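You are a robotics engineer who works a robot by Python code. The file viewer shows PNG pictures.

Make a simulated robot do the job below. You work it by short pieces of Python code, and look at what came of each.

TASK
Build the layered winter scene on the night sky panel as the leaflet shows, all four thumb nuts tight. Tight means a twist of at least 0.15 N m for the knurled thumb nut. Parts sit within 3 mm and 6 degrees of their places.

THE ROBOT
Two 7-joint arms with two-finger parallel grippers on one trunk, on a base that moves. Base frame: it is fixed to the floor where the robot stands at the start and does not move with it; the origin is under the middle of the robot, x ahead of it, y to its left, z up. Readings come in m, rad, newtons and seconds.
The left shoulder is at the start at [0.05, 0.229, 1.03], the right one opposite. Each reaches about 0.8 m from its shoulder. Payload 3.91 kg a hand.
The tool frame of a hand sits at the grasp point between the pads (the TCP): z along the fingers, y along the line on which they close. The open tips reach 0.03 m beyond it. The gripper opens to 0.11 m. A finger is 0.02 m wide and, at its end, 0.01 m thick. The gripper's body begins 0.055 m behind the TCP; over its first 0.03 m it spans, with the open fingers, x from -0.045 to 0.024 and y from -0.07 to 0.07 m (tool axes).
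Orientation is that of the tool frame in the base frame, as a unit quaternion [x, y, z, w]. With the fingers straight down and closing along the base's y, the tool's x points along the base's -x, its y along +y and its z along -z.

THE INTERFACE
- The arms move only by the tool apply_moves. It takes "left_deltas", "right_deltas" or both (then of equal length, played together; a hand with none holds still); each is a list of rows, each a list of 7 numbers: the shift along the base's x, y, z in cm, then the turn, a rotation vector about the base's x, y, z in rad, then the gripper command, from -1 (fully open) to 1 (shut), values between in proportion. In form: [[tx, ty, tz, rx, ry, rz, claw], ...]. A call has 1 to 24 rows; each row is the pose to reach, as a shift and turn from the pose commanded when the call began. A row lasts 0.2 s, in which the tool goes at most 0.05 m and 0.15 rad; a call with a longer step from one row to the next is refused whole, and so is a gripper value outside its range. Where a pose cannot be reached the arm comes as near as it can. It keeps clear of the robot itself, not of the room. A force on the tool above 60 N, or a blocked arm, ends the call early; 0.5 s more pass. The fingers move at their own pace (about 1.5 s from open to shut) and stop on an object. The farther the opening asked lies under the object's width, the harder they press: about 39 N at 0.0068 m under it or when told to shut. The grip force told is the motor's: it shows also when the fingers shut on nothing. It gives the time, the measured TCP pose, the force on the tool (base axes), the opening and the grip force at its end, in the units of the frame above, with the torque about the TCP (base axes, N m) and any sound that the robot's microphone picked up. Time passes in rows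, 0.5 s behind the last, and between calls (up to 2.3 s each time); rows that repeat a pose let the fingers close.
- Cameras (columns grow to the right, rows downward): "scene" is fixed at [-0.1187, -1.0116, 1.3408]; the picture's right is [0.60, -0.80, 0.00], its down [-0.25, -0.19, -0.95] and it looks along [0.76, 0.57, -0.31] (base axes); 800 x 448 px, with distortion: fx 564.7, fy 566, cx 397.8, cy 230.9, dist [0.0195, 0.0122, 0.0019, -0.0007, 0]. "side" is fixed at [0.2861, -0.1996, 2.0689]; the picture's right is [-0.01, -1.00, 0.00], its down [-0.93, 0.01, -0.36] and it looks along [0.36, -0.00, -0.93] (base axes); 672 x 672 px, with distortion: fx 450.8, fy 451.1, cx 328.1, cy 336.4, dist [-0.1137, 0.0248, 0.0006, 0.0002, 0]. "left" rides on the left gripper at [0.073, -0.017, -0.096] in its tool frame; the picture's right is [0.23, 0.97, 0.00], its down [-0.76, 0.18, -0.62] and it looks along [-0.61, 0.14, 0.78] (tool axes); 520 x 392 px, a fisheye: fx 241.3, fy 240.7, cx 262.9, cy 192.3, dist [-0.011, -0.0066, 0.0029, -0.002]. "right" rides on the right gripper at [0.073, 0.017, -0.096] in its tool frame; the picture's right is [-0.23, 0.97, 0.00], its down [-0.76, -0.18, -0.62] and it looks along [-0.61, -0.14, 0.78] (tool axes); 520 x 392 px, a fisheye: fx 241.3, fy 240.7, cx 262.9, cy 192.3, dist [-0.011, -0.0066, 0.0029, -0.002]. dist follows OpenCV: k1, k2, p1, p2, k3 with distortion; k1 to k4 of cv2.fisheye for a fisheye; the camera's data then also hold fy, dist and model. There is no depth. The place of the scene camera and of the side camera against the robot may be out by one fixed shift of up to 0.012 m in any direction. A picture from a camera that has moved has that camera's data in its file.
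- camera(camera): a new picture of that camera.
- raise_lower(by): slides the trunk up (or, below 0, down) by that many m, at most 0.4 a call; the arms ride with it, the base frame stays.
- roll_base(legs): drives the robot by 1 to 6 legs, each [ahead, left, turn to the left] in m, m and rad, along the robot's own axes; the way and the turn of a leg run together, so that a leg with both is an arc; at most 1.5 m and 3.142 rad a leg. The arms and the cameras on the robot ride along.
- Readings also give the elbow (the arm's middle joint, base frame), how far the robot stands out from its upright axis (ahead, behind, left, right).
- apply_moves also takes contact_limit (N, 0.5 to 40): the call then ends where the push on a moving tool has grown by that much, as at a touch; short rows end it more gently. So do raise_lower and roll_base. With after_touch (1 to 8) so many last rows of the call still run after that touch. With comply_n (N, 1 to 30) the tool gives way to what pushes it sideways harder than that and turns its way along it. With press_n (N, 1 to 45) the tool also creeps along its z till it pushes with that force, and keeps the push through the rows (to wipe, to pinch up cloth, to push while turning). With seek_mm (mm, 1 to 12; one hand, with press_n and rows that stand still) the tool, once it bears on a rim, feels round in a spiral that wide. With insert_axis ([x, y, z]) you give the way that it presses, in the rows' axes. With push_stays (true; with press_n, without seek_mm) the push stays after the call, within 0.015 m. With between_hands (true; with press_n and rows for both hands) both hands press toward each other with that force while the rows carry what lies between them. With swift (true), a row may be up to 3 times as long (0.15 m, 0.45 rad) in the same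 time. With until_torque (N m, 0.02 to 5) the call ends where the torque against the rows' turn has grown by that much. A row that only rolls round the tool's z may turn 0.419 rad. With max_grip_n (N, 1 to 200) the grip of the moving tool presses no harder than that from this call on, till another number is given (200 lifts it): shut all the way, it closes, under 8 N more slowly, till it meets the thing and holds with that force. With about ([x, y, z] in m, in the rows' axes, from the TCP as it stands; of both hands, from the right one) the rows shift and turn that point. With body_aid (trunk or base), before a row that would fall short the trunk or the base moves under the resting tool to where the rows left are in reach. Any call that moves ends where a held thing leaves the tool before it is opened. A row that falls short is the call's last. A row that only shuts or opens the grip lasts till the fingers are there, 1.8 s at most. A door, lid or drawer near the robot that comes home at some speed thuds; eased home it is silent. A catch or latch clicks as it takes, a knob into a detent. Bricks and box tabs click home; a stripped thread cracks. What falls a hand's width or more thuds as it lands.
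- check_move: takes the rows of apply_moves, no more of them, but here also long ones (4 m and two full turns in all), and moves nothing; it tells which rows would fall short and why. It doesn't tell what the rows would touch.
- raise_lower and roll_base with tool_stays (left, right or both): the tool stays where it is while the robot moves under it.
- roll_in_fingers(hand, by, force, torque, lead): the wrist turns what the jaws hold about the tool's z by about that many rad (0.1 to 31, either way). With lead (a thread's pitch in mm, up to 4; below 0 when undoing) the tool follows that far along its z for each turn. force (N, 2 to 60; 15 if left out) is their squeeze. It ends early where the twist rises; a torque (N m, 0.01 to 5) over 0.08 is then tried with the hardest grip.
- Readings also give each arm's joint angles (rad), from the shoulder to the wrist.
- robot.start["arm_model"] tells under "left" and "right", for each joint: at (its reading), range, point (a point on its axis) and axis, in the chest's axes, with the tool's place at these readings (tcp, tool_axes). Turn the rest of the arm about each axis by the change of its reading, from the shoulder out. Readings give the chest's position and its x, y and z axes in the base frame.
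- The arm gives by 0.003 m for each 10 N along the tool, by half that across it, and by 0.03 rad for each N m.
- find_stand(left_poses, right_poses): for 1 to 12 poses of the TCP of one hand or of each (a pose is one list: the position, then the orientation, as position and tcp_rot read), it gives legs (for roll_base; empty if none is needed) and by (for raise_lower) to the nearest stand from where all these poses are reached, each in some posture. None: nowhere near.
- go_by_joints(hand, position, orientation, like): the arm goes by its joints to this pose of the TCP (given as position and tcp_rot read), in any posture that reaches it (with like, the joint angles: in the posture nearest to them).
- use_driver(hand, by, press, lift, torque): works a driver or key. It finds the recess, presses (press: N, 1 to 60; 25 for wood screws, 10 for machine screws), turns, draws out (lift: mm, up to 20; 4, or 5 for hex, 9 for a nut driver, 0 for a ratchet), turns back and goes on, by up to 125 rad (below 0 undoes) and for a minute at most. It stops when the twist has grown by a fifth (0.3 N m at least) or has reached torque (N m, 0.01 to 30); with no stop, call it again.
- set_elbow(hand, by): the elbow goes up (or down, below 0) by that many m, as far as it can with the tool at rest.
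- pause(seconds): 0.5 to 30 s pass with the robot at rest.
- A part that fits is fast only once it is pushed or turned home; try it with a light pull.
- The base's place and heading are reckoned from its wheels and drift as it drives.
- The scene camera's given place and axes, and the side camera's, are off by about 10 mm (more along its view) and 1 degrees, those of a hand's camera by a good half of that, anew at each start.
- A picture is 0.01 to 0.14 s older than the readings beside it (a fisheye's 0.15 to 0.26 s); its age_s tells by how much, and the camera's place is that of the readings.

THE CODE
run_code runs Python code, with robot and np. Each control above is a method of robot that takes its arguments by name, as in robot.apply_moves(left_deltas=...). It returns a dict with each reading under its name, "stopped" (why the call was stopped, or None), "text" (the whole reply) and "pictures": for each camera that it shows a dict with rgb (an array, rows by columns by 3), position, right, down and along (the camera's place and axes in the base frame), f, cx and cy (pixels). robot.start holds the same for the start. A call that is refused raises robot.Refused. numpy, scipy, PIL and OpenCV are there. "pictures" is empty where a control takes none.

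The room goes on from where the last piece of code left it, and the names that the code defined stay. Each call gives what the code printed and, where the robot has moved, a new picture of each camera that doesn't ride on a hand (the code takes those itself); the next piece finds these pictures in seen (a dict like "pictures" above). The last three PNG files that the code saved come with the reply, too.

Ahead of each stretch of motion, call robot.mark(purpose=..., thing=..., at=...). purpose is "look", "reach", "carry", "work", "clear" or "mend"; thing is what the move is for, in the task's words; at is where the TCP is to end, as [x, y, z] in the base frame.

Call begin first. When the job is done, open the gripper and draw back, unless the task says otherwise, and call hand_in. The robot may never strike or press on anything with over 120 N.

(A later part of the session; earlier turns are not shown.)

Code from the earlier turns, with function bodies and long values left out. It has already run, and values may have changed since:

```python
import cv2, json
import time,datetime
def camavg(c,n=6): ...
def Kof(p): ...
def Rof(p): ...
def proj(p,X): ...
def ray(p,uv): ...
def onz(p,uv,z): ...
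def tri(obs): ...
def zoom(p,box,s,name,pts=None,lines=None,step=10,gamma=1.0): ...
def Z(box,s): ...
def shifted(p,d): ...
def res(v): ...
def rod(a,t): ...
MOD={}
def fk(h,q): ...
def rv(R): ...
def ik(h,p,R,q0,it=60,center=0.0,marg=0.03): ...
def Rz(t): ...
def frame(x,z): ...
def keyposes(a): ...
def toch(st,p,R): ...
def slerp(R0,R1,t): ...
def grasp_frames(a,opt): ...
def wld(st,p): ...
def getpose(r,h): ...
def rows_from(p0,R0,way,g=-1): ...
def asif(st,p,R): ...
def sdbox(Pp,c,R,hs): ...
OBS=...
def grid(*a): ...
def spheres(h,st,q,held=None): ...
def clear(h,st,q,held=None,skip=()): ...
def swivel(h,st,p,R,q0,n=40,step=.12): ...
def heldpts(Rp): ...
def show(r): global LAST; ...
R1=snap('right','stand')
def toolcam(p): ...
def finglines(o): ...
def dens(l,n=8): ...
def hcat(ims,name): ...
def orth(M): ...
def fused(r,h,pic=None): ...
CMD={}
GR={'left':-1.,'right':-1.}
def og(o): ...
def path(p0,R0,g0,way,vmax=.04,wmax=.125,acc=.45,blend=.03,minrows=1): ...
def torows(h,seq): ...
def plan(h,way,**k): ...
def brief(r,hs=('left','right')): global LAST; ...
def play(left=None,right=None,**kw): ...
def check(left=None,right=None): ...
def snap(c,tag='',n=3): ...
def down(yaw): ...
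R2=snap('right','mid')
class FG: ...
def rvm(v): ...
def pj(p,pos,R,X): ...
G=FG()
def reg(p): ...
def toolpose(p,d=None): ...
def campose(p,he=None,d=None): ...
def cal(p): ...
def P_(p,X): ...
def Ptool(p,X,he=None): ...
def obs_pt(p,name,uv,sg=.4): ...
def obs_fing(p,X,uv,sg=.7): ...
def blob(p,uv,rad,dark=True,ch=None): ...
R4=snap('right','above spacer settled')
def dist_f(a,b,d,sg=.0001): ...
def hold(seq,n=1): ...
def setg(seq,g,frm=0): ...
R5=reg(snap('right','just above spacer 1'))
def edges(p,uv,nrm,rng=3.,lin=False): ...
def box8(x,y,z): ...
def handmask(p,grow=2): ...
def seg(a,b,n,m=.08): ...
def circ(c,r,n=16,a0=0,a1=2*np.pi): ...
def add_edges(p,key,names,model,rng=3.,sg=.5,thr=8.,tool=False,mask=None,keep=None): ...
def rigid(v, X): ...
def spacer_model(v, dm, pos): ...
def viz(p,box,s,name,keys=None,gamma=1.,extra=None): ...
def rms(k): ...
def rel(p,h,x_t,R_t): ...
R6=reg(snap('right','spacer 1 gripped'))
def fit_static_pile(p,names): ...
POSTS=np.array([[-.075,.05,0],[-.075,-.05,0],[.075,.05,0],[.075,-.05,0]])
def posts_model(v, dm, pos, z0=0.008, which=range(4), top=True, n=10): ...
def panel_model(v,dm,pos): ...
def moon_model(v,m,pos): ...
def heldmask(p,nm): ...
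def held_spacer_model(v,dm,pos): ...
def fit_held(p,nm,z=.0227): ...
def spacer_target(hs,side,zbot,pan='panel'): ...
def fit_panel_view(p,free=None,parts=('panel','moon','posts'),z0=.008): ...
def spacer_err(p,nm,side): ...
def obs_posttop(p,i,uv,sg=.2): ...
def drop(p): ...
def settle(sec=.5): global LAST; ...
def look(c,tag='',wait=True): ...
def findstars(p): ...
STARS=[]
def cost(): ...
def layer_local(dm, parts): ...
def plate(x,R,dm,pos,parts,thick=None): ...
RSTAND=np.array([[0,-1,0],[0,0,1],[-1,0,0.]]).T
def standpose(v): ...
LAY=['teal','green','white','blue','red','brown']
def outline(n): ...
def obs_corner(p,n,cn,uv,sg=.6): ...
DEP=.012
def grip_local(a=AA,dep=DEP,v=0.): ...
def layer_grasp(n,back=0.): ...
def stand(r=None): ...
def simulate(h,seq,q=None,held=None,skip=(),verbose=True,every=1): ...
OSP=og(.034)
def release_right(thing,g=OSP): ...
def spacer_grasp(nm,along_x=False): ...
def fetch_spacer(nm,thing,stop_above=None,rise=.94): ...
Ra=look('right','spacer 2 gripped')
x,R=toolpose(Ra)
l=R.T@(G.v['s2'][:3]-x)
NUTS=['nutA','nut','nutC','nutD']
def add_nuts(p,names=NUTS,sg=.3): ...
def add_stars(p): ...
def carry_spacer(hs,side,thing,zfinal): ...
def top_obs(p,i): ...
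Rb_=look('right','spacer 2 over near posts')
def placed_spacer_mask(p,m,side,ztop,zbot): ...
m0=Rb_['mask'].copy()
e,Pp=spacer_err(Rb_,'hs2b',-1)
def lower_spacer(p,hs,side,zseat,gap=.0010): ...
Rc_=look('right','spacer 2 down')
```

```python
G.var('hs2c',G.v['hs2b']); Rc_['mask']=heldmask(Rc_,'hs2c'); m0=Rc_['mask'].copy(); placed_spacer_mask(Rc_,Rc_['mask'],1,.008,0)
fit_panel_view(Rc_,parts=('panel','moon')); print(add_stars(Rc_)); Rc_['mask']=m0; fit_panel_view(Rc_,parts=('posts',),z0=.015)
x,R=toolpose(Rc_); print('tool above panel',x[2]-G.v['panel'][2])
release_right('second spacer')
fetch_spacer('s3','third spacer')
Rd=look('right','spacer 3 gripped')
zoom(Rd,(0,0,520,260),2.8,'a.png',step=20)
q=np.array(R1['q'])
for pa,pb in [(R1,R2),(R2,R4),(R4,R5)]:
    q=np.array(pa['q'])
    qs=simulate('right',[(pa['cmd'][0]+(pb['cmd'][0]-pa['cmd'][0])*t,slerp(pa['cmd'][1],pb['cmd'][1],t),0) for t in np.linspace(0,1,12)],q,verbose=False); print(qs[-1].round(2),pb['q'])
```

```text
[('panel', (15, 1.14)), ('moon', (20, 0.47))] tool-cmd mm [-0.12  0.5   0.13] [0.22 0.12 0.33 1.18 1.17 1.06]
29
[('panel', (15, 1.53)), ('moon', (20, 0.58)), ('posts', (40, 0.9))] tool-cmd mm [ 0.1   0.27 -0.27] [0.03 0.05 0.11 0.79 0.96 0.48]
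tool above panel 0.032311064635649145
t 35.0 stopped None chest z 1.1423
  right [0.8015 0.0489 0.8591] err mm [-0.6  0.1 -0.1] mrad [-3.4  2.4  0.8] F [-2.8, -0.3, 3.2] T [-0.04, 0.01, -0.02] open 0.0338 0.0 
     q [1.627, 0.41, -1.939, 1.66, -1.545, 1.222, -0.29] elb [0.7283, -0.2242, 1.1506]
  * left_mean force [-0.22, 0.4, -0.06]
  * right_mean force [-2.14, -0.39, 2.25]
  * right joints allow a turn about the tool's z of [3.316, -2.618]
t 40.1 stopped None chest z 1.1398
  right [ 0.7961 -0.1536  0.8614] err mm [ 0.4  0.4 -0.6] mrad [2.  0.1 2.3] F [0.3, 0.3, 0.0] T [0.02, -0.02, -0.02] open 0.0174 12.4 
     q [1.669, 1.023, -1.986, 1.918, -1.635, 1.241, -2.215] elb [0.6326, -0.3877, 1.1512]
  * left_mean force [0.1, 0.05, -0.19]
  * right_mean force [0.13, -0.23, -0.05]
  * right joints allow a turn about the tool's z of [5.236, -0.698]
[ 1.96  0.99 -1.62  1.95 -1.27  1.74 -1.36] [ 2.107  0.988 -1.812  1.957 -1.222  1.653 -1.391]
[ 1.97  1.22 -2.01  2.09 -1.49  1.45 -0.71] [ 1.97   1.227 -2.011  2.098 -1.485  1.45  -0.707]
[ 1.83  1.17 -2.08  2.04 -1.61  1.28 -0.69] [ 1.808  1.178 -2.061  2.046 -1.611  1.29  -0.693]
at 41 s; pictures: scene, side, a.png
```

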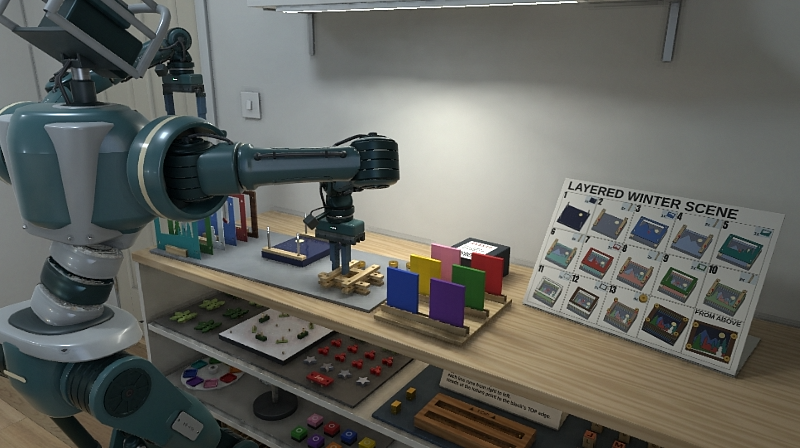

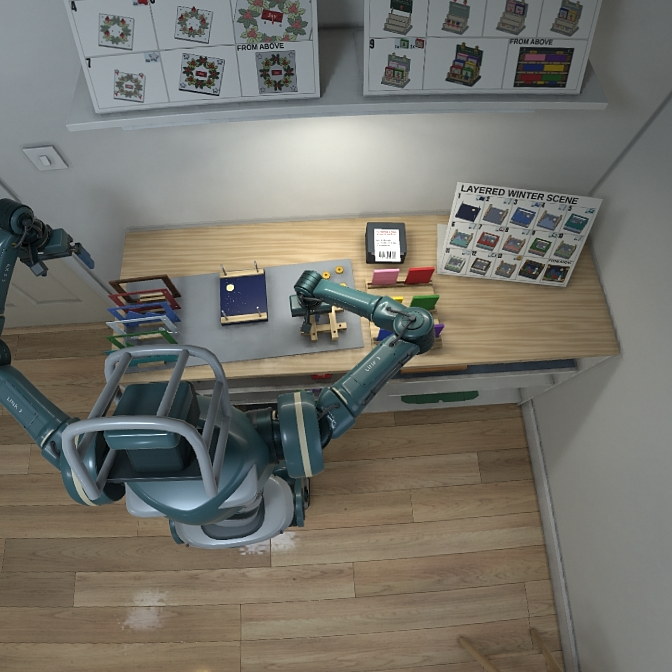

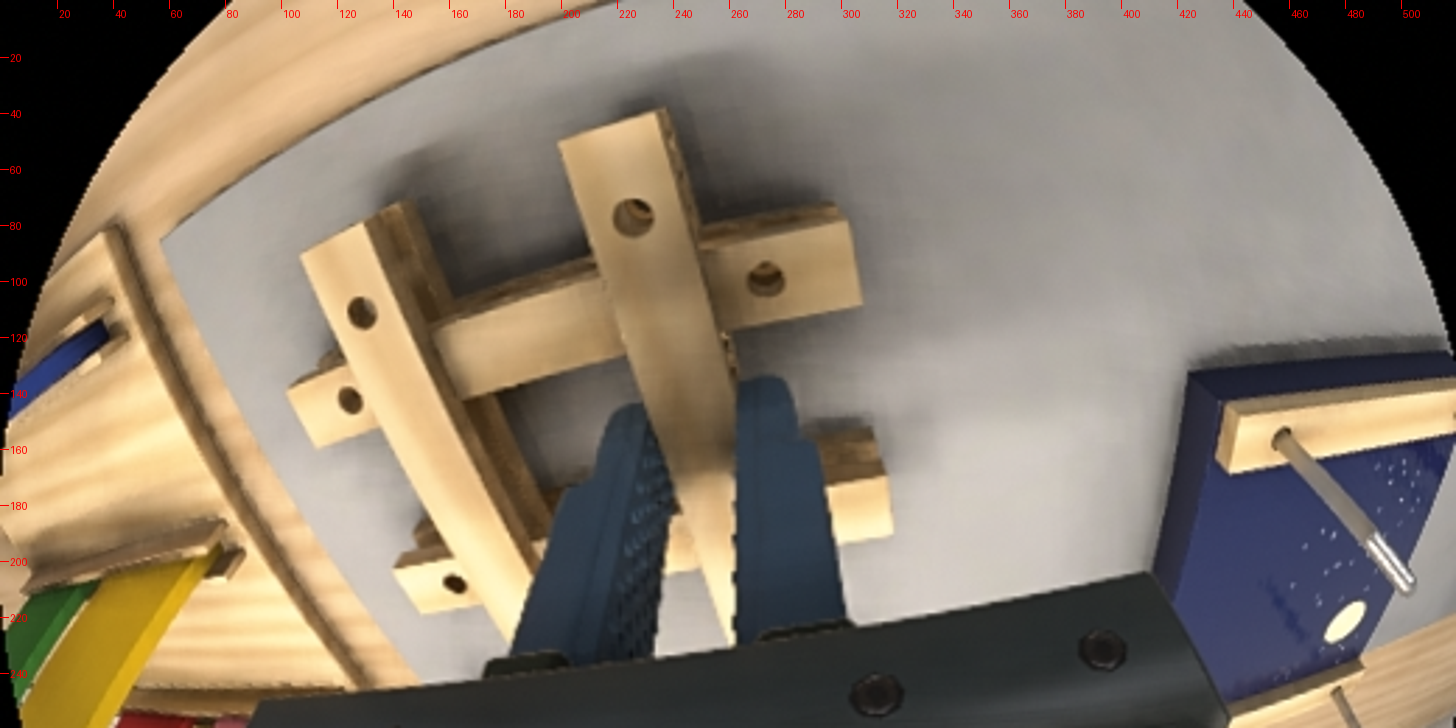

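```python
print(LAST['right_finger_force'],LAST['right_opening'])
for nm,src,dz in [('s5','s1',-.016),('s6','s2',-.016),('s7','s3',-.016),('s8','s4',-.016),('s9','s1',-.032),('s10','s2',-.032)]:
    G.var(nm,G.v[src]+[0,0,dz,0],[.001,.001,.001,.005])
fit_static_pile(Rd,[('s4',0),('s5',0),('s6',0)])
x,R=toolpose(Rd); l=R.T@(G.v['s3'][:3]-x); print('in tool',l,'tool-cmd',x-CMD['right'][0]); fit_held(Rd,'hs3',l[2])
OL=og(.024)
xb,Rb=layer_grasp('blue',.045)
robot.mark(purpose='reach',thing='blue mountain layer',at=[float(v) for v in layer_grasp('blue')[0]])
sL=setg(plan('left',[(xb+[0,.03,.10],slerp(CMD['left'][1],Rb,.75),OL,.06),(xb,Rb,OL)]),OL,2)
print(simulate('left',sL,verbose=False)[-1]); t=check(left=sL); assert 'every row' in t,t
play(left=sL)
La=look('left','before blue')
zoom(La,(0,0,520,392),2.8,'a.png',step=50,lines=[P_(La,outline(n)) for n in LAY])
```

```text
18.6 0.0167
in tool [ 0.0003 -0.0001  0.0226] tool-cmd [ 0.0003  0.0001 -0.0006]
hs3 [ 0.0003  0.      0.0226 -0.0006  0.0004] [0.1 0.1 0.4 2.3 3.9] (28, 0.46)
[ 1.1758  1.0528 -1.3984  1.0562 -0.58    1.491  -1.7963]
t 44.3 stopped None chest z 1.1428
  left [0.7833 0.468  0.9116] err mm [ 1.4 -0.7 -0.2] mrad [ 1.3  1.4 -4.2] F [-0.4, 0.0, 0.4] T [0.03, -0.02, -0.03] open 0.0241 0.1 
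     q [1.262, 1.051, -1.555, 1.045, -0.501, 1.475, -1.843] elb [0.4855, 0.5749, 1.0911]
  * left joints allow a turn about the tool's z of [1.222, -5.061]
at 45 s; pictures: scene, side, a.png
```

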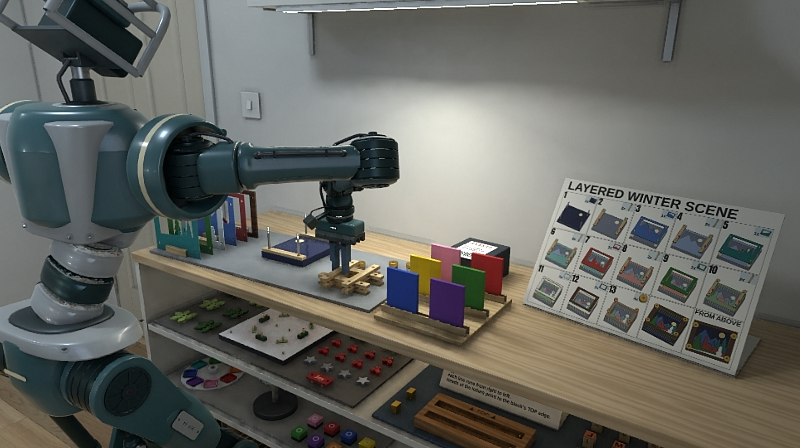

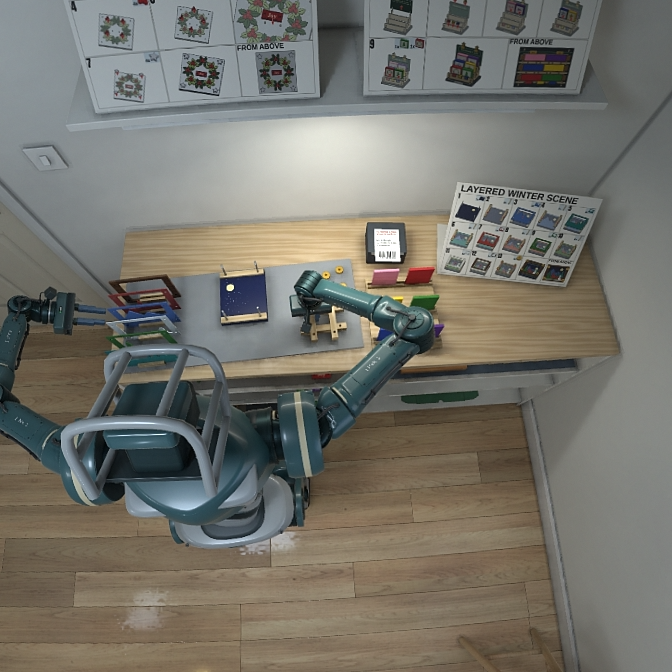

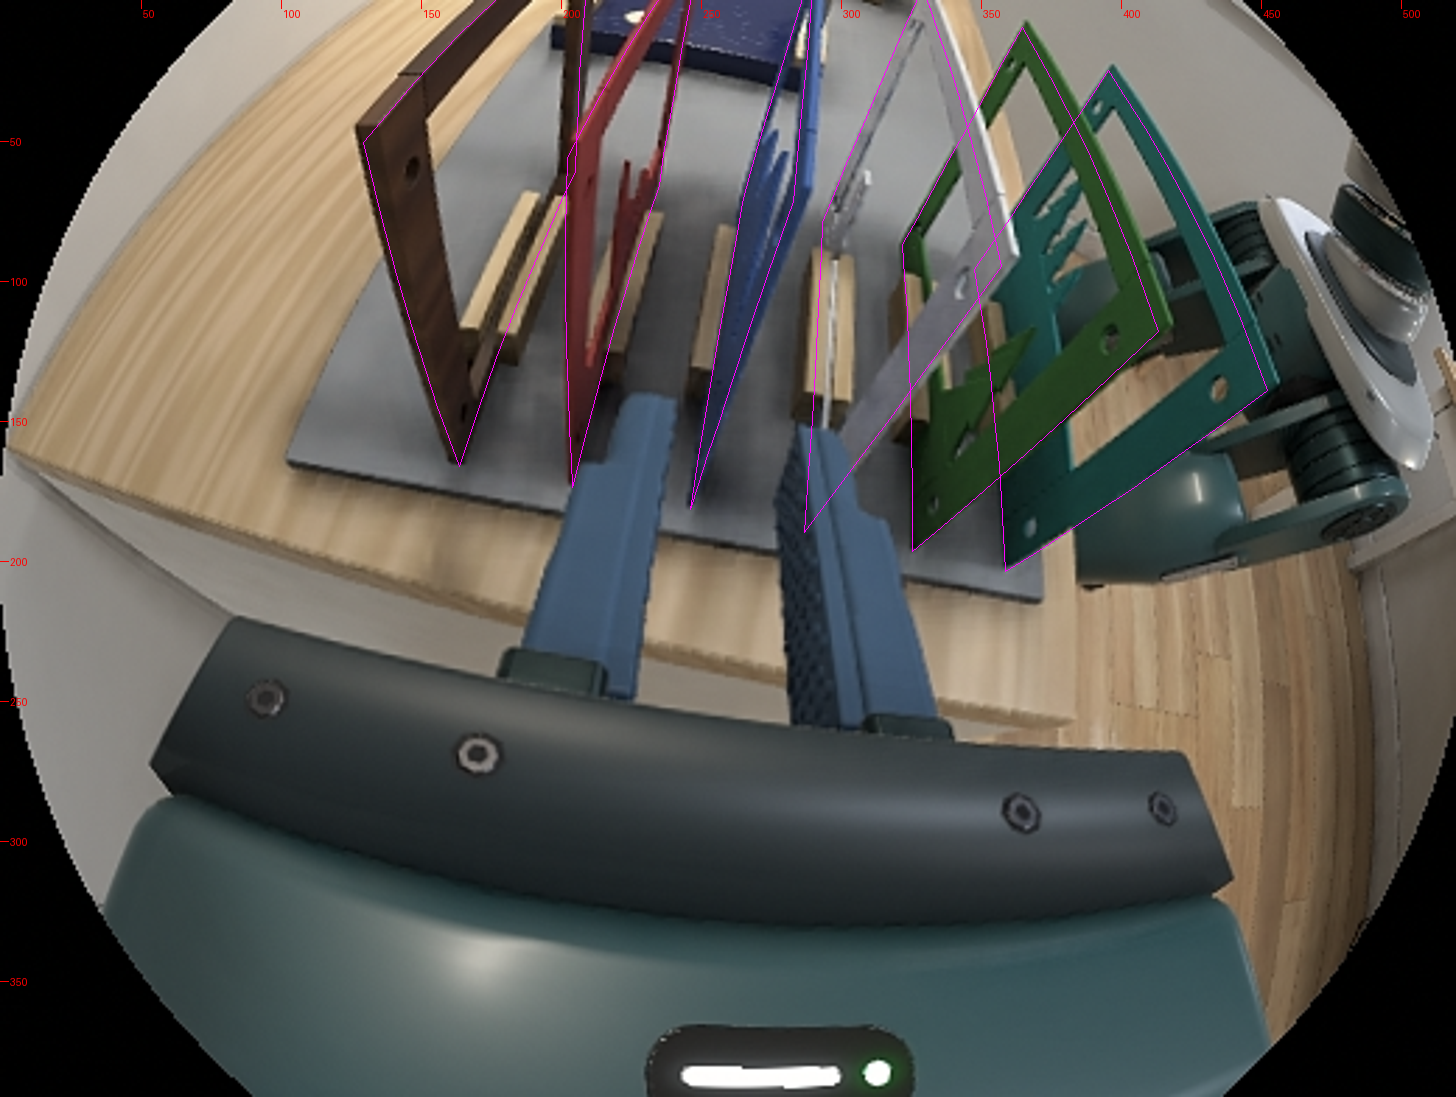

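```python
HH=.070
def standpose(v):
    R=Rz(v[3])@rvm([0,v[4],0])@RSTAND; return v[:3]+R@[0,HH,0],R
G.pr['ldim']=(np.array([.17,.14,.003,.0036,.065,.012]),np.array([.001,.002,.0005,.0002,.003,.003]))
G.var('bthick',[.006],.002)
INRACK=list(LAY)
def unocc(p,me):
    pos=campose(p)[0]
    def keep(X,a):
        ok=np.ones(len(X),bool)
        for n in INRACK:
            if n==me: continue
            x,R=standpose(G.v['L'+n]); c=R.T@(pos-x); Y=(X-x)@R; t=c[2]/(c[2]-Y[:,2]); I=c+(Y-c)*t[:,None]
            ok&=~((t>0)&(t<1)&(np.abs(I[:,0])<.089)&(np.abs(I[:,1])<.074))
        return ok&(X[:,2]>G.v['zmat'][0]+.002)
    return keep
def add_rack(p,rng,names=None,parts=('top','left','right','hTL','hBL','wtop','wleft')):
    pos=campose(p)[0]
    for n in names or INRACK:
        x,R=standpose(G.v['L'+n]); c=R.T@(pos-x); graz=abs(c[2])/np.linalg.norm(c)
        pp=parts if graz>.2 else [k for k in parts if k in('top','left')]
        add_edges(p,'L'+n,['L'+n,'ldim','bthick'],lambda v,dm,bt,pos,pp=pp,n=n:plate(*standpose(v),dm,pos,pp,bt[0] if n=='brown' else None),rng,keep=unocc(p,n),sg=.5,thr=6)
z28=Z((0,0),2.8)
for n,cn,uv in [('brown','TL',(365,122)),('green','TL',(1170,322)),('teal','TL',(1277,385)),('white','TL',(1015,255)),('blue','TL',(806,190)),('teal','TR',(1114,67)),('green','TR',(1025,24)),('teal','BL',(1006,569)),('green','BL',(912,550)),('blue','BL',(690,506)),('brown','BL',(458,464)),('teal','hTL',(1219,389)),('green','hTL',(1110,338)),('teal','hBL',(1031,526))]: obs_corner(La,n,cn,z28(*uv),1.5)
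G.solve(it=4)
for rng in(3,2,1.5):
    add_rack(La,rng); G.solve(it=3)
for n in ['L'+n for n in LAY]+['ldim','bthick','zmat','he_left','he_right','panel',La['pn']]: print(n,G.v[n],(G.sd[n]*1e3).round(1))
print([(k,rms((La['id'],k))) for k in La['meas']])
viz(La,(115,0,470,260),4.2,'a.png',gamma=.8)
im=zoom(La,(190,125,340,265),7,'b.png',lines=[Ptool(La,dens(l)) for l in finglines(La['open'])],gamma=.8)
```

```text
Lteal [ 0.671   0.3171  0.8073  0.1077 -0.0085] [0.5 0.5 0.5 2.6 2.9]
Lgreen [ 0.713   0.3218  0.8073  0.1073 -0.009 ] [0.5 0.5 0.5 2.3 2.5]
Lwhite [0.7535 0.3261 0.8072 0.11   0.006 ] [0.5 0.5 0.5 2.1 3.2]
Lblue [ 0.7956  0.3303  0.8073  0.1012 -0.004 ] [0.5 0.5 0.5 2.8 2.4]
Lred [0.8374 0.3348 0.8072 0.1063 0.0002] [0.6 0.5 0.5 3.4 2.9]
Lbrown [0.8793 0.339  0.8073 0.1063 0.0008] [0.5 0.5 0.5 2.4 2.1]
ldim [0.1695 0.1394 0.0019 0.0038 0.0653 0.0114] [0.3 0.3 0.2 0.1 0.2 0.2]
bthick [0.006] [0.2]
zmat [0.8073] [0.5]
he_left [-0.001   0.0027  0.004   0.0023  0.0021  0.0015] [0.4 0.4 0.5 1.6 1.5 1.5]
he_right [-0.0027  0.0075 -0.0016  0.0094 -0.0135  0.0018] [0.3 0.2 0.4 0.8 0.8 1. ]
panel [0.8769 0.0569 0.8271 0.0979] [0.2 0.3 0.4 1.1]
pose17 [-0.0001  0.     -0.0006 -0.0003  0.0008  0.0001] [0.4 0.5 0.5 1.1 1.1 1.1]
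[('Lteal', (71, 0.76)), ('Lgreen', (73, 0.97)), ('Lwhite', (60, 1.26)), ('Lblue', (23, 1.01)), ('Lred', (16, 0.42)), ('Lbrown', (47, 0.61))]
at 45 s; pictures: a.png, b.png
```

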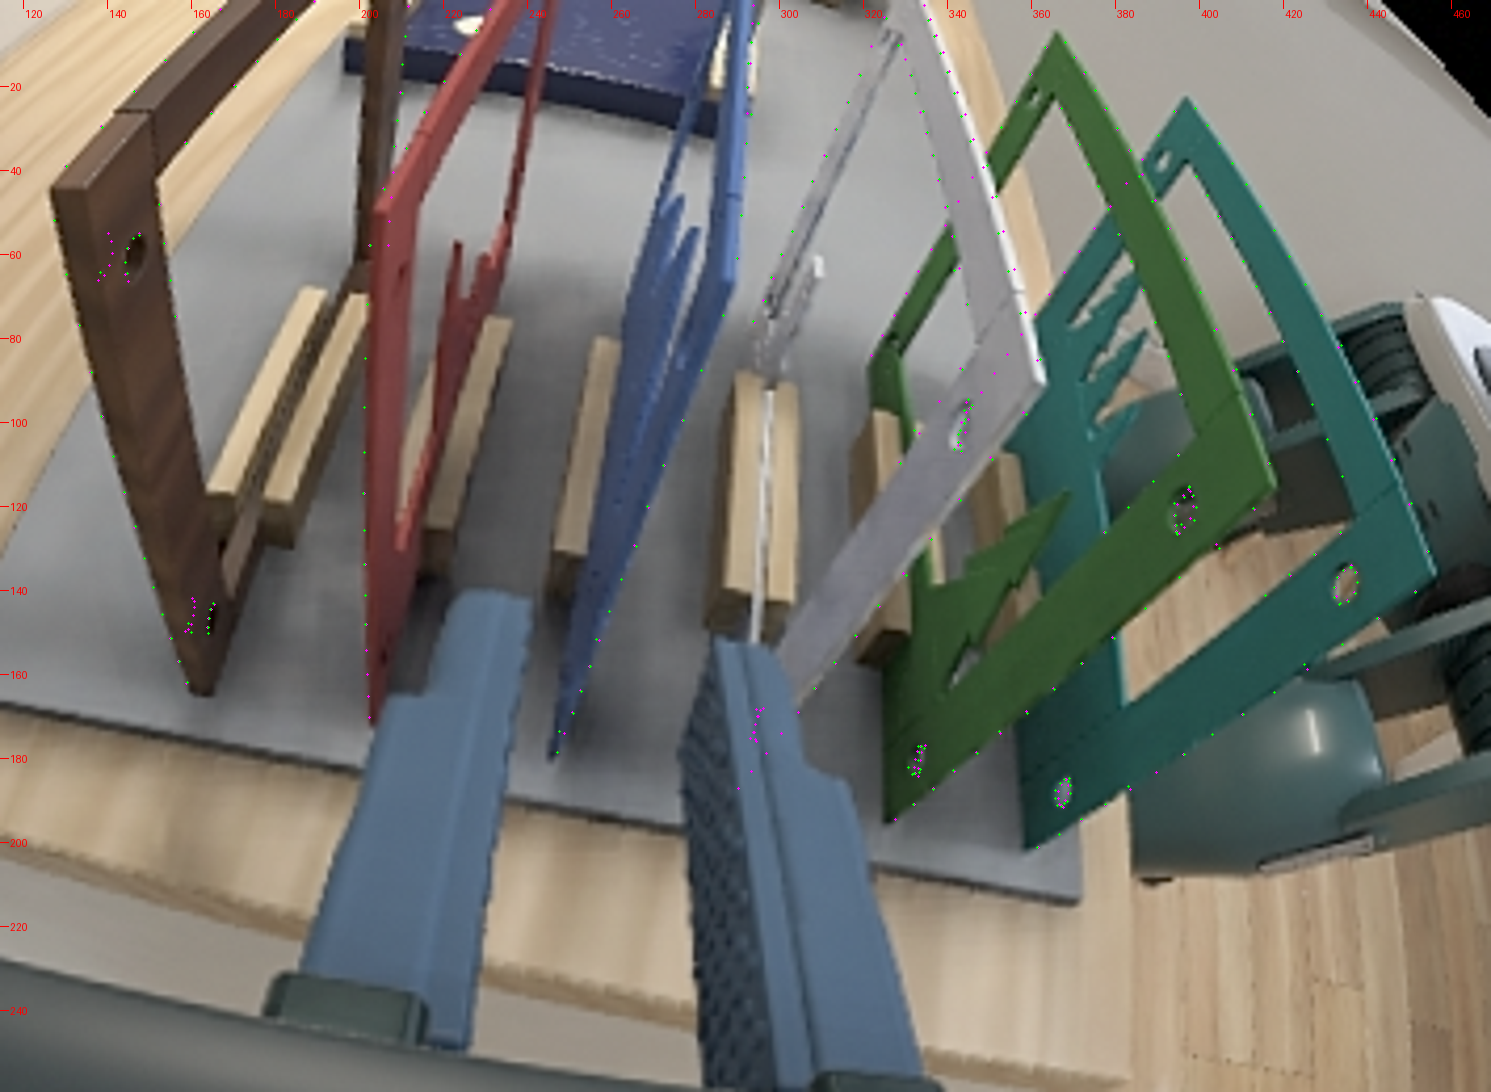

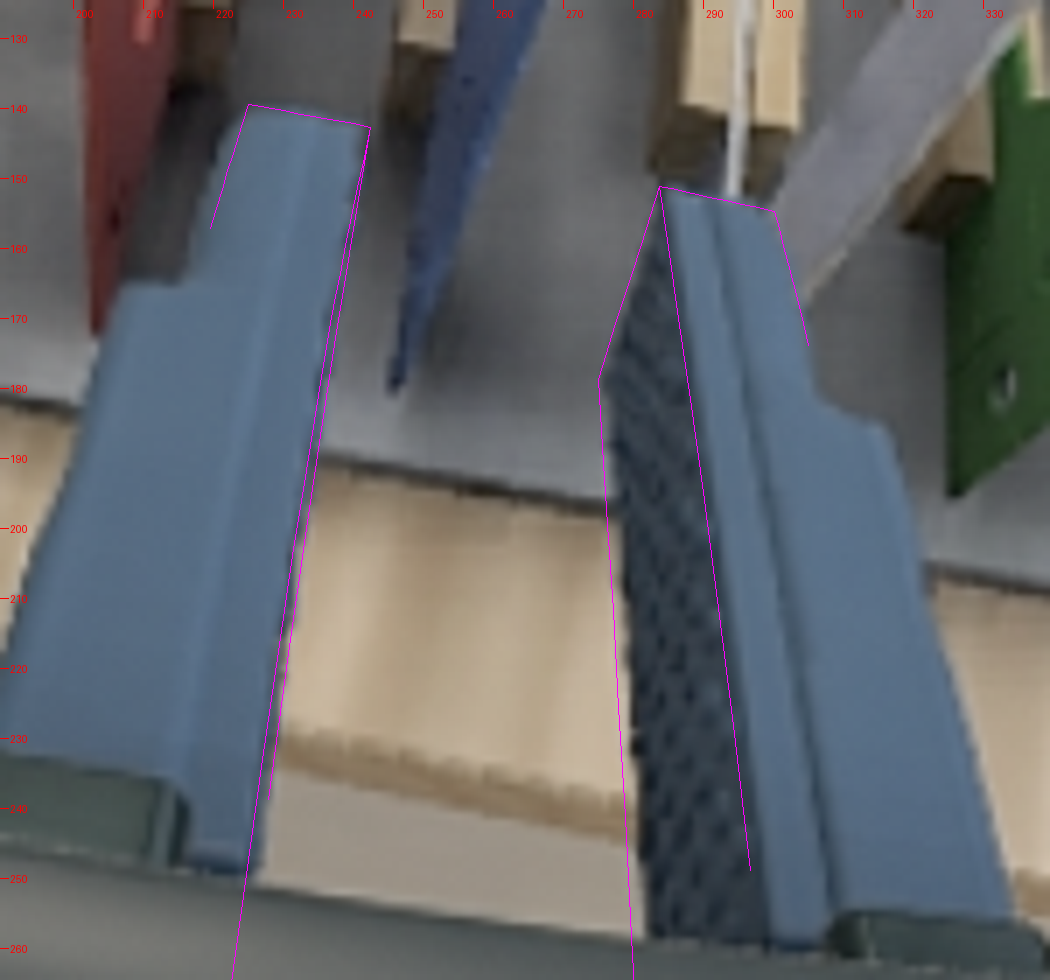

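```python
x,R=toolpose(La); xl,Rl=standpose(G.v['Lblue']); print('blue left-edge middle in tool',R.T@(xl+Rl@[-.085,0,0]-x),'normal',R.T@Rl[:,2])
OBS['rack']=((standpose(G.v['Lteal'])[0]+standpose(G.v['Lbrown'])[0])/2,Rz(.107),np.array([.108,.086,.07]))
OBS['rhand']=(np.array([.78,-.155,1.0]),Rz(.11),np.array([.085,.07,.15]))
gl,Rgl=grip_local()
HL=(grid(np.linspace(-.085,.085,6),np.linspace(-.07,.07,5),[0])-gl)@Rgl
def flatpose(z,v=None):
    v=G.v['panel'] if v is None else v; return np.array([v[0],v[1],z]),Rz(v[3])
def layer_place(z):
    x,R=flatpose(z); return x+R@gl,R@Rgl
def fastfk(h,q): return fk(h,q)
def track(h,st,seq,q,w=None,cen=0.):
    m=MOD[h]; out=[]; w=np.ones(7) if w is None else w; lo,hi=m['rng'][:,0],m['rng'][:,1]; q=np.array(q,float)
    for p,R,_ in seq:
        pc,Rc=toch(st,p,R)
        for k in range(3):
            x,Rx,Pj,A=fk(h,q); e=np.r_[pc-x,.3*rv(Rc@Rx.T)]; J=np.r_[np.cross(A,x-Pj).T,.3*A.T]; Jw=J*w; Jp=w[:,None]*(Jw.T@np.linalg.inv(Jw@Jw.T+1e-5*np.eye(6)))
            dq=Jp@e*(.5 if k==0 else 1)
            if cen and k==0: dq=dq+(np.eye(7)-Jp@J)@(-(np.exp((q-hi)/.25)-np.exp((lo-q)/.25))*cen)
            q=q+dq
        out.append(q)
    return np.array(out)
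def minclear(h,st,q,held,skip=()):
    s=spheres(h,st,q,held); ks=list(s); Pp=np.concatenate([s[k][0] for k in ks]); rr=np.concatenate([np.full(len(s[k][0]),s[k][1]) for k in ks]); lab=np.concatenate([np.full(len(s[k][0]),i) for i,k in enumerate(ks)])
    best=1
    for o in('table','rack','panel','rhand'):
        if o not in OBS: continue
        d=sdbox(Pp,*OBS[o])-rr
        for k,oo in skip:
            if oo==o and k in ks: d[lab==ks.index(k)]=1
        best=min(best,d.min())
    d=sdbox(Pp[lab>0],np.array([st[0],st[1],st[3]-.15]),Rz(st[2]),np.array([.06,.07,.3]))-.09-rr[lab>0]
    return min(best,d.min())
def carry_way(n,z,zend):
    xg,Rg=layer_grasp(n); xp,Rp=layer_place(zend); A=xg+[0,0,.155]; B=xp.copy(); B[2]=.965
    w=[(A,Rg,1.,.02)]
    for i,t in enumerate((.3,.7)):
        w.append((A+(B-A)*t+[0,0,.06]+z[6*i:6*i+3]*.05,rvm(z[6*i+3:6*i+6]*.4)@slerp(Rg,Rp,t),1.,.12))
    return (xg,Rg),w+[(B,Rp,1.,.04),(xp,Rp,1.)]
ELB=np.array([.485,.375,.85])
def carry_cost(n,z,q0,st,verbose=False,variants=((None,0.),)):
    (xg,Rg),way=carry_way(n,z,.90); seq=path(xg,Rg,1.,way,acc=1.); c=len(seq)*.0; 
    L=sum(np.linalg.norm(b[0]-a[0]) for a,b in zip(seq,seq[1:])); Wr=sum(np.linalg.norm(rv(b[1]@a[1].T)) for a,b in zip(seq,seq[1:])); c=L*6+Wr*1.2
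    for w,cen in variants:
        Q=track('left',st,seq,q0,w,cen); rg=MOD['left']['rng']; mg=np.minimum(Q-rg[:,0],rg[:,1]-Q).min(0)
        cl=np.array([minclear('left',st,q,HL) for q,s in zip(Q,seq) if not (np.linalg.norm(s[0][:2]-xg[:2])<.004 and s[0][2]<xg[2]+.15) and s[0][2]>.95])
        el=wld(st,fk('left',Q[-1])[2][3]); dq=np.abs(np.diff(Q,axis=0)).max()
        c+=(np.sum(np.clip(.028-cl,0,1))*60+np.sum(np.clip(.15-mg,0,9))*10+max(0,np.linalg.norm(el-ELB)-.012)*40+max(0,dq-.25)*10+(5 if Q[-1][5]>0 else 0))/len(variants)
        if verbose: print('rows',len(seq),'L',round(L,3),'rot',round(Wr,2),'clear',cl.min().round(3),'marg',mg.min().round(2),'elbow',el.round(3),'dq',dq.round(2),Q[-1].round(2))
    return c
def cem(f,z0,s0,iters,pop,tmax=50,seed=0):
    rs=np.random.RandomState(seed); mu=np.array(z0,float); sg=np.ones(len(mu))*s0; best=(f(mu),mu.copy()); t0=time.time()
    for it in range(iters):
        Zs=mu+sg*rs.randn(pop,len(mu)); cs=np.array([f(z) for z in Zs]); i=np.argsort(cs)[:max(3,pop//5)]
        if cs[i[0]]<best[0]: best=(cs[i[0]],Zs[i[0]].copy())
        sg=.6*sg+.4*np.sqrt(((Zs[i]-mu)**2).mean(0)); mu=Zs[i].mean(0)
        if time.time()-t0>tmax: break
    print('iters',it+1,'best',best[0],'sg',sg.mean()); return best[1]
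st=stand(); qg=track('left',st,plan('left',[(*layer_grasp('blue'),0)]),LAST['left_joint angles'])[-1]; print(qg)
t0=time.time(); print(carry_cost('blue',np.zeros(12),qg,st,True),time.time()-t0)
zb_=cem(lambda z:carry_cost('blue',z,qg,st),np.zeros(12),.7,30,30,tmax=60); print(zb_); carry_cost('blue',zb_,qg,st,True,((None,0.),(None,.1),(np.array([.7,.7,1,1,1.3,1.3,1.3]),0.),(np.array([1.3,1.3,1,1,.8,.8,.8]),0.)))
```

```text
blue left-edge middle in tool [-0.0037  0.0005  0.0643] normal [-0.0149  0.9999  0.003 ]
[ 1.2198  1.0398 -1.5592  1.1611 -0.5019  1.3337 -1.8345]
rows 22 L 0.571 rot 2.09 clear 0.0 marg 0.27 elbow [0.362 0.304 0.832] dq 0.19 [-0.03  0.07 -0.74  1.94 -0.61 -0.36 -0.96]
19.840514428913423 0.037993431091308594
iters 30 best 8.409418439098854 sg 0.19850696351306493
[ 0.5089 -0.2536 -0.0437 -0.0614 -0.0187 -0.6663  0.1857 -2.326   0.006   0.0721  0.3168  0.6638]
rows 23 L 0.62 rot 2.21 clear 0.016 marg 0.29 elbow [0.456 0.397 0.866] dq 0.23 [ 0.35  0.35 -1.17  1.94 -0.9  -0.71 -0.27]
rows 23 L 0.62 rot 2.21 clear 0.016 marg 0.29 elbow [0.458 0.398 0.867] dq 0.23 [ 0.36  0.35 -1.17  1.94 -0.9  -0.71 -0.26]
rows 23 L 0.62 rot 2.21 clear 0.016 marg 0.29 elbow [0.53  0.427 0.92 ] dq 0.23 [ 0.7   0.42 -1.54  1.94 -0.87 -0.97  0.02]
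rows 23 L 0.62 rot 2.21 clear 0.016 marg 0.29 elbow [0.398 0.349 0.84 ] dq 0.23 [ 0.11  0.21 -0.9   1.94 -0.81 -0.49 -0.59]
at 45 s; pictures: none, as the robot has not moved
```

```python
PLAYED=[]
_play=play
def play(left=None,right=None,**kw):
    q0={h:np.array(LAST[h+'_joint angles']) for h in('left','right')}; c0={h:(CMD[h][0].copy(),CMD[h][1].copy()) for h in CMD}; st0=stand()
    r=_play(left=left,right=right,**kw)
    for h,s in(('left',left),('right',right)):
        if s is not None and not r['stopped']: PLAYED.append(dict(h=h,q0=q0[h],q1=np.array(r[h+'_joint angles']),seq=list(s),c0=c0[h],st0=st0,st1=stand()))
    return r
def grip_layer(p,n):
    xg,Rg=rel(p,'left',*layer_grasp(n))
    s=plan('left',[(xg,Rg,GR['left'])],vmax=.022); s=hold(s)+[(xg,Rg,1.)]
    return play(left=s)
grip_layer(La,'blue')
Lb=look('left','blue gripped'); print(LAST['left_mean force'],LAST['left_wrist_torque'],LAST['left_opening'],LAST['left_finger_force'])
zoom(Lb,(100,0,500,280),3.6,'a.png',step=50,gamma=.8)
```

```text
t 46.6 stopped None chest z 1.1428
  left [0.7851 0.4284 0.8935] err mm [-0.1 -0.1  1.4] mrad [-0.7  2.3 -3.1] F [0.0, 0.2, 0.2] T [0.0, -0.04, 0.07] open 0.0008 39.2 
     q [1.213, 1.042, -1.545, 1.166, -0.51, 1.339, -1.829] elb [0.4851, 0.5719, 1.0854]
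  * left_mean force [0.0, 0.08, -0.1]
  * right_mean force [-0.18, 0.05, -0.08]
  * left joints allow a turn about the tool's z of [1.222, -5.061]
[0.16, 0.05, 0.25] [0.02, -0.02, 0.05] 0.0008 39.2
at 47 s; pictures: scene, side, a.png
```

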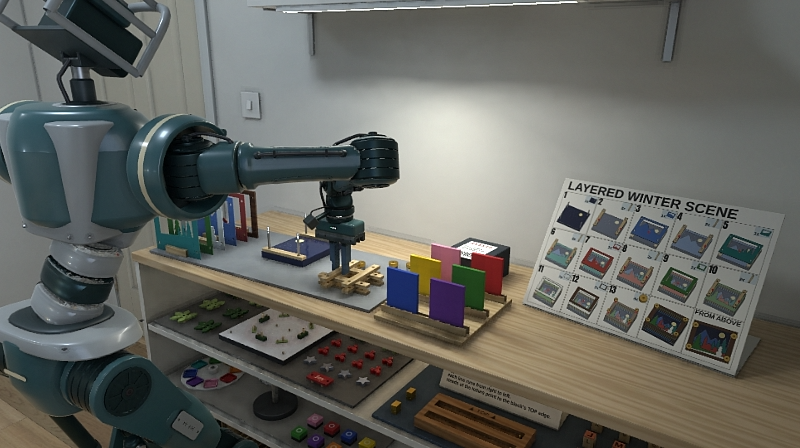

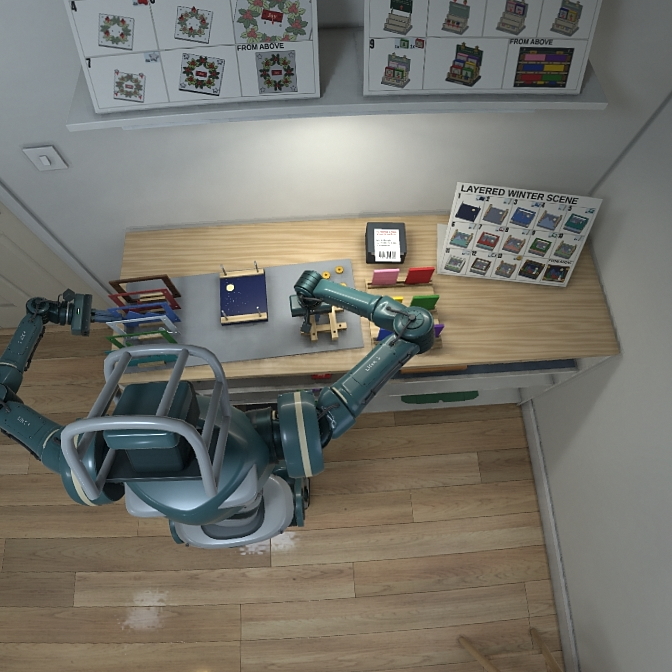

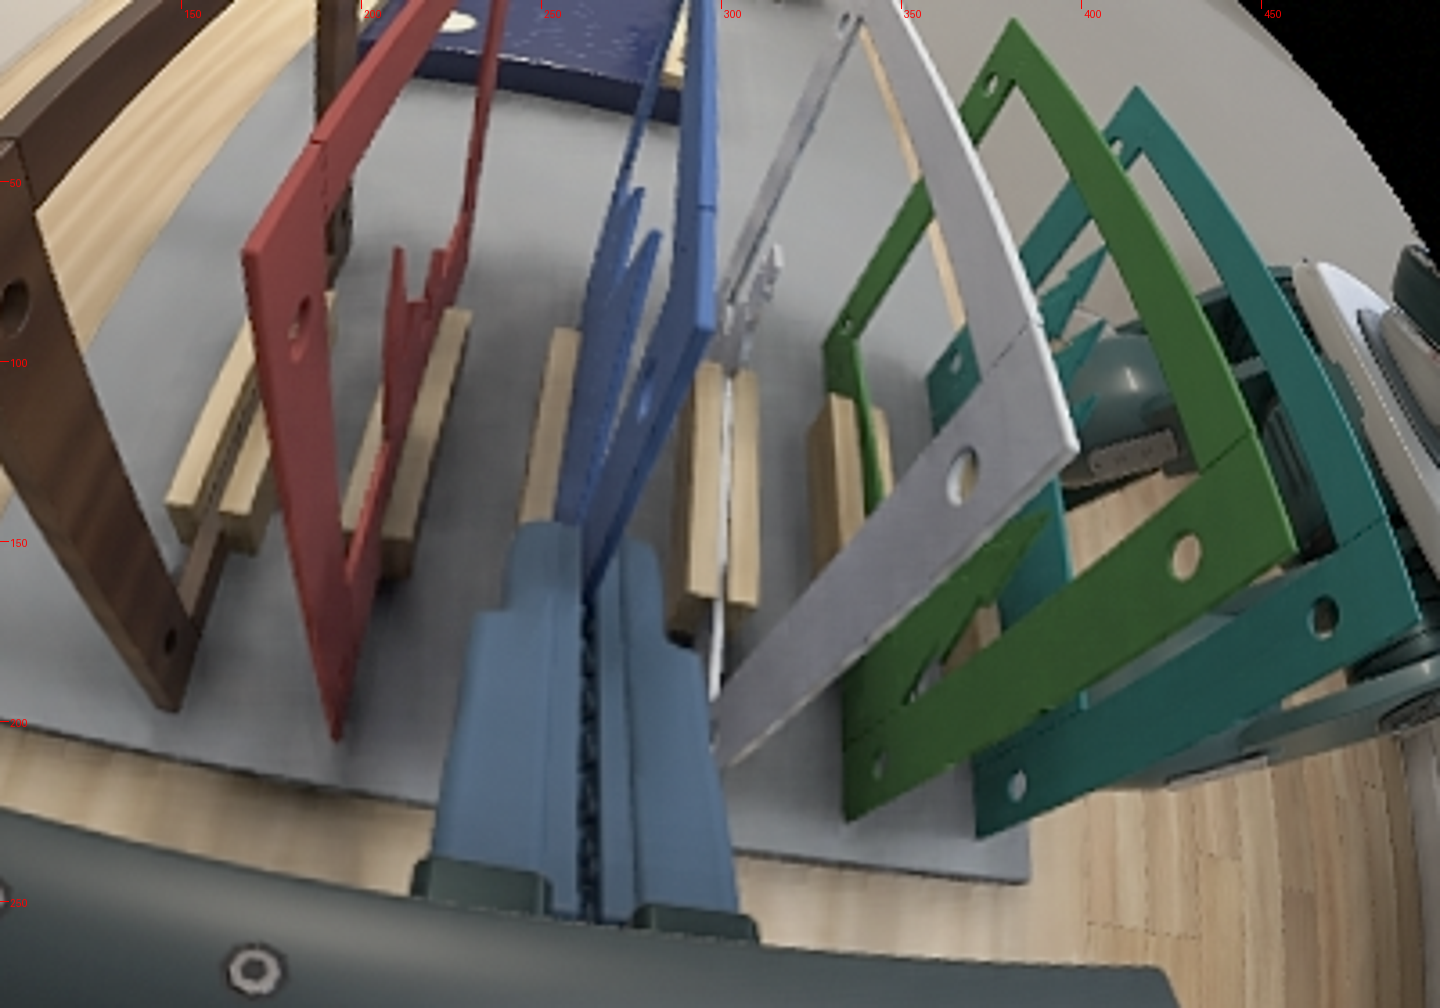

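```python
for rng in(3,2,1.5):
    add_rack(Lb,rng,[n for n in INRACK if n!='blue'],parts=('top','left','right','hTL','hBL','wtop','wleft')); G.solve(free=[Lb['pn']],it=3)
G.solve(it=3)
for n in ['Lblue','ldim','he_left',Lb['pn']]: print(n,G.v[n],(G.sd[n]*1e3).round(1))
print([(k,rms((Lb['id'],k))) for k in Lb['meas']])
# layer pose in the tool frame: nominal grip plus a small correction (shift in layer axes, rotation about the grip point)
GP=np.array([-.085+DEP,0,0])
def inhand(v):
    R=rvm(v[3:]); return Rgl.T@(GP+v[:3]-R@GP-gl),Rgl.T@R
def inhand_from(xl,Rl):
    R=Rgl@Rl; return np.r_[Rgl@xl+gl-GP+R@GP,rv(R)]
x,R=toolpose(Lb); xl,Rl=standpose(G.v['Lblue']); v0=inhand_from(R.T@(xl-x),R.T@Rl); print('in hand from rack',v0)
def fit_inhand(p,nm,v0,sig=(.001,.001,.0004,.015,.015,.006),thick=None,parts=('top','left','right','bot','wtop','wleft')):
    G.var(nm,v0,sig)
    for rng in(3,2,1.5):
        add_edges(p,nm,[nm,'ldim'],lambda v,dm,pos:plate(*inhand(v),dm,pos,parts,thick),rng,tool=True,thr=6); G.solve(free=[nm],it=4)
    print(nm,G.v[nm],(G.sd[nm]*1e3).round(1),rms((p['id'],nm)))
fit_inhand(Lb,'hblue',v0*[1,1,0,0,0,1],parts=('top','left','wtop'))
viz(Lb,(235,0,325,180),6,'a.png',keys=['hblue'],gamma=.7)
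st=stand(); qg=np.array(LAST['left_joint angles'])
VAR=((None,0.),(np.array([.9,.9,1,1,1.1,1.1,1.1]),0.1),(np.array([1.1,1.1,1,1,.93,.93,.93]),0.))
zb_=cem(lambda z:carry_cost('blue',z,qg,st),zb_,.35,40,30,tmax=60,seed=1); print(zb_); carry_cost('blue',zb_,qg,st,True,VAR)
(xg,Rg),way=carry_way('blue',zb_,.90); seq=plan('left',way); qs=simulate('left',seq,held=HL); print(check(left=seq))
```

```text
Lblue [ 0.7957  0.3303  0.8074  0.1014 -0.0044] [0.4 0.5 0.5 2.8 2.3]
ldim [0.1697 0.1399 0.0016 0.0037 0.0651 0.0118] [0.2 0.2 0.1 0.1 0.1 0.1]
he_left [-0.0013  0.0027  0.004   0.0016  0.0032  0.0017] [0.4 0.3 0.5 1.5 1.1 1.4]
pose18 [-0.0004  0.0003 -0.0007 -0.0002  0.0005 -0.0015] [0.3 0.4 0.4 0.9 0.9 0.9]
[('Lteal', (67, 0.9)), ('Lgreen', (71, 0.62)), ('Lwhite', (59, 1.15)), ('Lred', (20, 0.39)), ('Lbrown', (44, 0.69))]
in hand from rack [-0.0003 -0.0001 -0.      0.0006  0.0027 -0.0013]
hblue [-0.0004  0.0005 -0.0004  0.0077  0.0075  0.0003] [0.8 0.7 0.3 5.8 2.5 5.7] (20, 0.83)
iters 40 best 8.09892213207965 sg 0.05033689751075423
[ 0.1501  0.6298  0.2575  0.1385 -0.0272 -0.6539  0.4261 -2.5733  0.0621 -0.5641  0.7543  0.7466]
rows 23 L 0.641 rot 2.15 clear 0.019 marg 0.31 elbow [0.456 0.397 0.866] dq 0.21 [ 0.35  0.35 -1.16  1.94 -0.9  -0.71 -0.27]
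rows 23 L 0.641 rot 2.15 clear 0.019 marg 0.31 elbow [0.482 0.411 0.882] dq 0.21 [ 0.47  0.38 -1.29  1.94 -0.9  -0.8  -0.16]
rows 23 L 0.641 rot 2.15 clear 0.019 marg 0.31 elbow [0.435 0.382 0.855] dq 0.21 [ 0.26  0.31 -1.07  1.94 -0.89 -0.63 -0.37]
0 [0.785 0.429 0.91 ] [ 1.24  1.06 -1.54  1.2  -0.52  1.34 -1.79] 0.0 [0.48 0.57 1.09] [(-0.053, 'held', 'rack'), (-0.015, 'fing', 'rack')]
1 [0.785 0.429 0.944] [ 1.31  1.09 -1.53  1.25 -0.53  1.36 -1.72] 0.0 [0.48 0.58 1.1 ] [(-0.053, 'held', 'rack'), (-0.015, 'fing', 'rack')]
2 [0.785 0.429 0.983] [ 1.38  1.12 -1.51  1.29 -0.53  1.39 -1.63] 0.0 [0.47 0.58 1.12] [(-0.048, 'held', 'rack'), (0.016, 'fing', 'rack')]
3 [0.785 0.429 1.022] [ 1.45  1.14 -1.5   1.31 -0.54  1.43 -1.55] 0.0 [0.47 0.58 1.13] [(-0.01, 'held', 'rack'), (0.055, 'fing', 'rack')]
4 [0.786 0.418 1.054] [ 1.5   1.13 -1.48  1.33 -0.5   1.45 -1.43] 0.0 [0.47 0.58 1.13] [(0.023, 'held', 'rack'), (0.087, 'fing', 'rack')]
5 [0.787 0.398 1.066] [ 1.5   1.12 -1.48  1.36 -0.44  1.42 -1.32] 0.0 [0.47 0.58 1.13] [(0.037, 'held', 'rack'), (0.099, 'fing', 'rack')]
6 [0.788 0.377 1.077] [ 1.5   1.11 -1.48  1.4  -0.37  1.36 -1.22] 0.0 [0.48 0.58 1.13] [(0.052, 'held', 'rack'), (0.095, 'body', 'rack')]
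7 [0.79  0.355 1.084] [ 1.48  1.11 -1.48  1.47 -0.31  1.27 -1.13] 0.0 [0.47 0.58 1.13] [(0.062, 'held', 'rack'), (0.087, 'body', 'rack')]
8 [0.791 0.331 1.087] [ 1.46  1.12 -1.48  1.56 -0.26  1.14 -1.05] 0.0 [0.47 0.58 1.13] [(0.07, 'held', 'rack'), (0.082, 'body', 'rack')]
9 [0.792 0.307 1.088] [ 1.44  1.13 -1.49  1.66 -0.22  0.99 -0.99] 0.0 [0.47 0.58 1.13] [(0.075, 'body', 'rack'), (0.075, 'held', 'rack')]
10 [0.792 0.283 1.086] [ 1.41  1.14 -1.49  1.76 -0.17  0.82 -0.94] 0.0 [0.47 0.59 1.12] [(0.068, 'body', 'rack'), (0.079, 'held', 'rack')]
11 [0.793 0.258 1.082] [ 1.38  1.13 -1.49  1.86 -0.13  0.63 -0.9 ] 0.0 [0.47 0.58 1.12] [(0.06, 'body', 'rack'), (0.089, 'wrist', 'rack')]
12 [0.794 0.234 1.079] [ 1.35  1.11 -1.48  1.95 -0.08  0.44 -0.89] 0.0 [0.47 0.58 1.11] [(0.053, 'body', 'rack'), (0.082, 'wrist', 'rack')]
13 [0.795 0.209 1.076] [ 1.29  1.08 -1.46  2.03 -0.02  0.25 -0.88] 0.0 [0.48 0.58 1.1 ] [(0.047, 'body', 'rack'), (0.076, 'wrist', 'rack')]
14 [0.796 0.185 1.072] [ 1.21  1.02 -1.39  2.09  0.03  0.05 -0.89] 0.0001 [0.49 0.57 1.08] [(0.042, 'body', 'rack'), (0.071, 'wrist', 'rack')]
15 [0.797 0.16  1.069] [ 1.11  0.93 -1.3   2.15  0.05 -0.15 -0.89] 0.0 [0.51 0.55 1.06] [(0.038, 'body', 'rack'), (0.066, 'wrist', 'rack')]
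16 [0.797 0.136 1.065] [ 1.01  0.82 -1.23  2.19  0.02 -0.36 -0.87] 0.0 [0.52 0.53 1.03] [(0.038, 'body', 'rack'), (0.063, 'wrist', 'rack')]
17 [0.798 0.111 1.062] [ 0.94  0.7  -1.19  2.2  -0.02 -0.56 -0.83] 0.0 [0.54 0.51 1.  ] [(0.055, 'body', 'rack'), (0.06, 'fore', 'rack')]
18 [0.798 0.088 1.056] [ 0.88  0.57 -1.17  2.2  -0.09 -0.73 -0.79] 0.0 [0.55 0.47 0.98] [(0.049, 'fore', 'rack'), (0.062, 'elbow', 'rack')]
19 [0.797 0.067 1.046] [ 0.81  0.44 -1.16  2.18 -0.18 -0.88 -0.75] 0.0 [0.56 0.44 0.95] [(0.039, 'elbow', 'rack'), (0.042, 'fore', 'rack')]
20 [0.793 0.053 1.027] [ 0.7   0.34 -1.16  2.15 -0.32 -0.96 -0.68] 0.0 [0.54 0.41 0.92] [(0.044, 'elbow', 'rack'), (0.045, 'fore', 'rack')]
21 [0.784 0.056 0.99 ] [ 0.55  0.33 -1.16  2.12 -0.51 -0.9  -0.57] 0.0 [0.51 0.4  0.89] [(0.034, 'cam', 'rack'), (0.051, 'body', 'panel')]
22 [0.778 0.061 0.952] [ 0.43  0.34 -1.15  2.06 -0.69 -0.81 -0.45] 0.0 [0.48 0.4  0.88] [(0.024, 'cam', 'rack'), (0.036, 'fing', 'panel')]
23 [0.777 0.062 0.917] [ 0.36  0.34 -1.15  1.99 -0.83 -0.73 -0.35] 0.0 [0.46 0.4  0.87] [(0.001, 'fing', 'panel'), (0.023, 'cam', 'rack')]
24 [0.777 0.062 0.9  ] [ 0.33  0.34 -1.14  1.94 -0.9  -0.69 -0.29] 0.0 [0.45 0.39 0.86] [(-0.013, 'fing', 'panel'), (0.005, 'held', 'panel')]
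every row is in reach
at 47 s; pictures: scene, side, a.png
```

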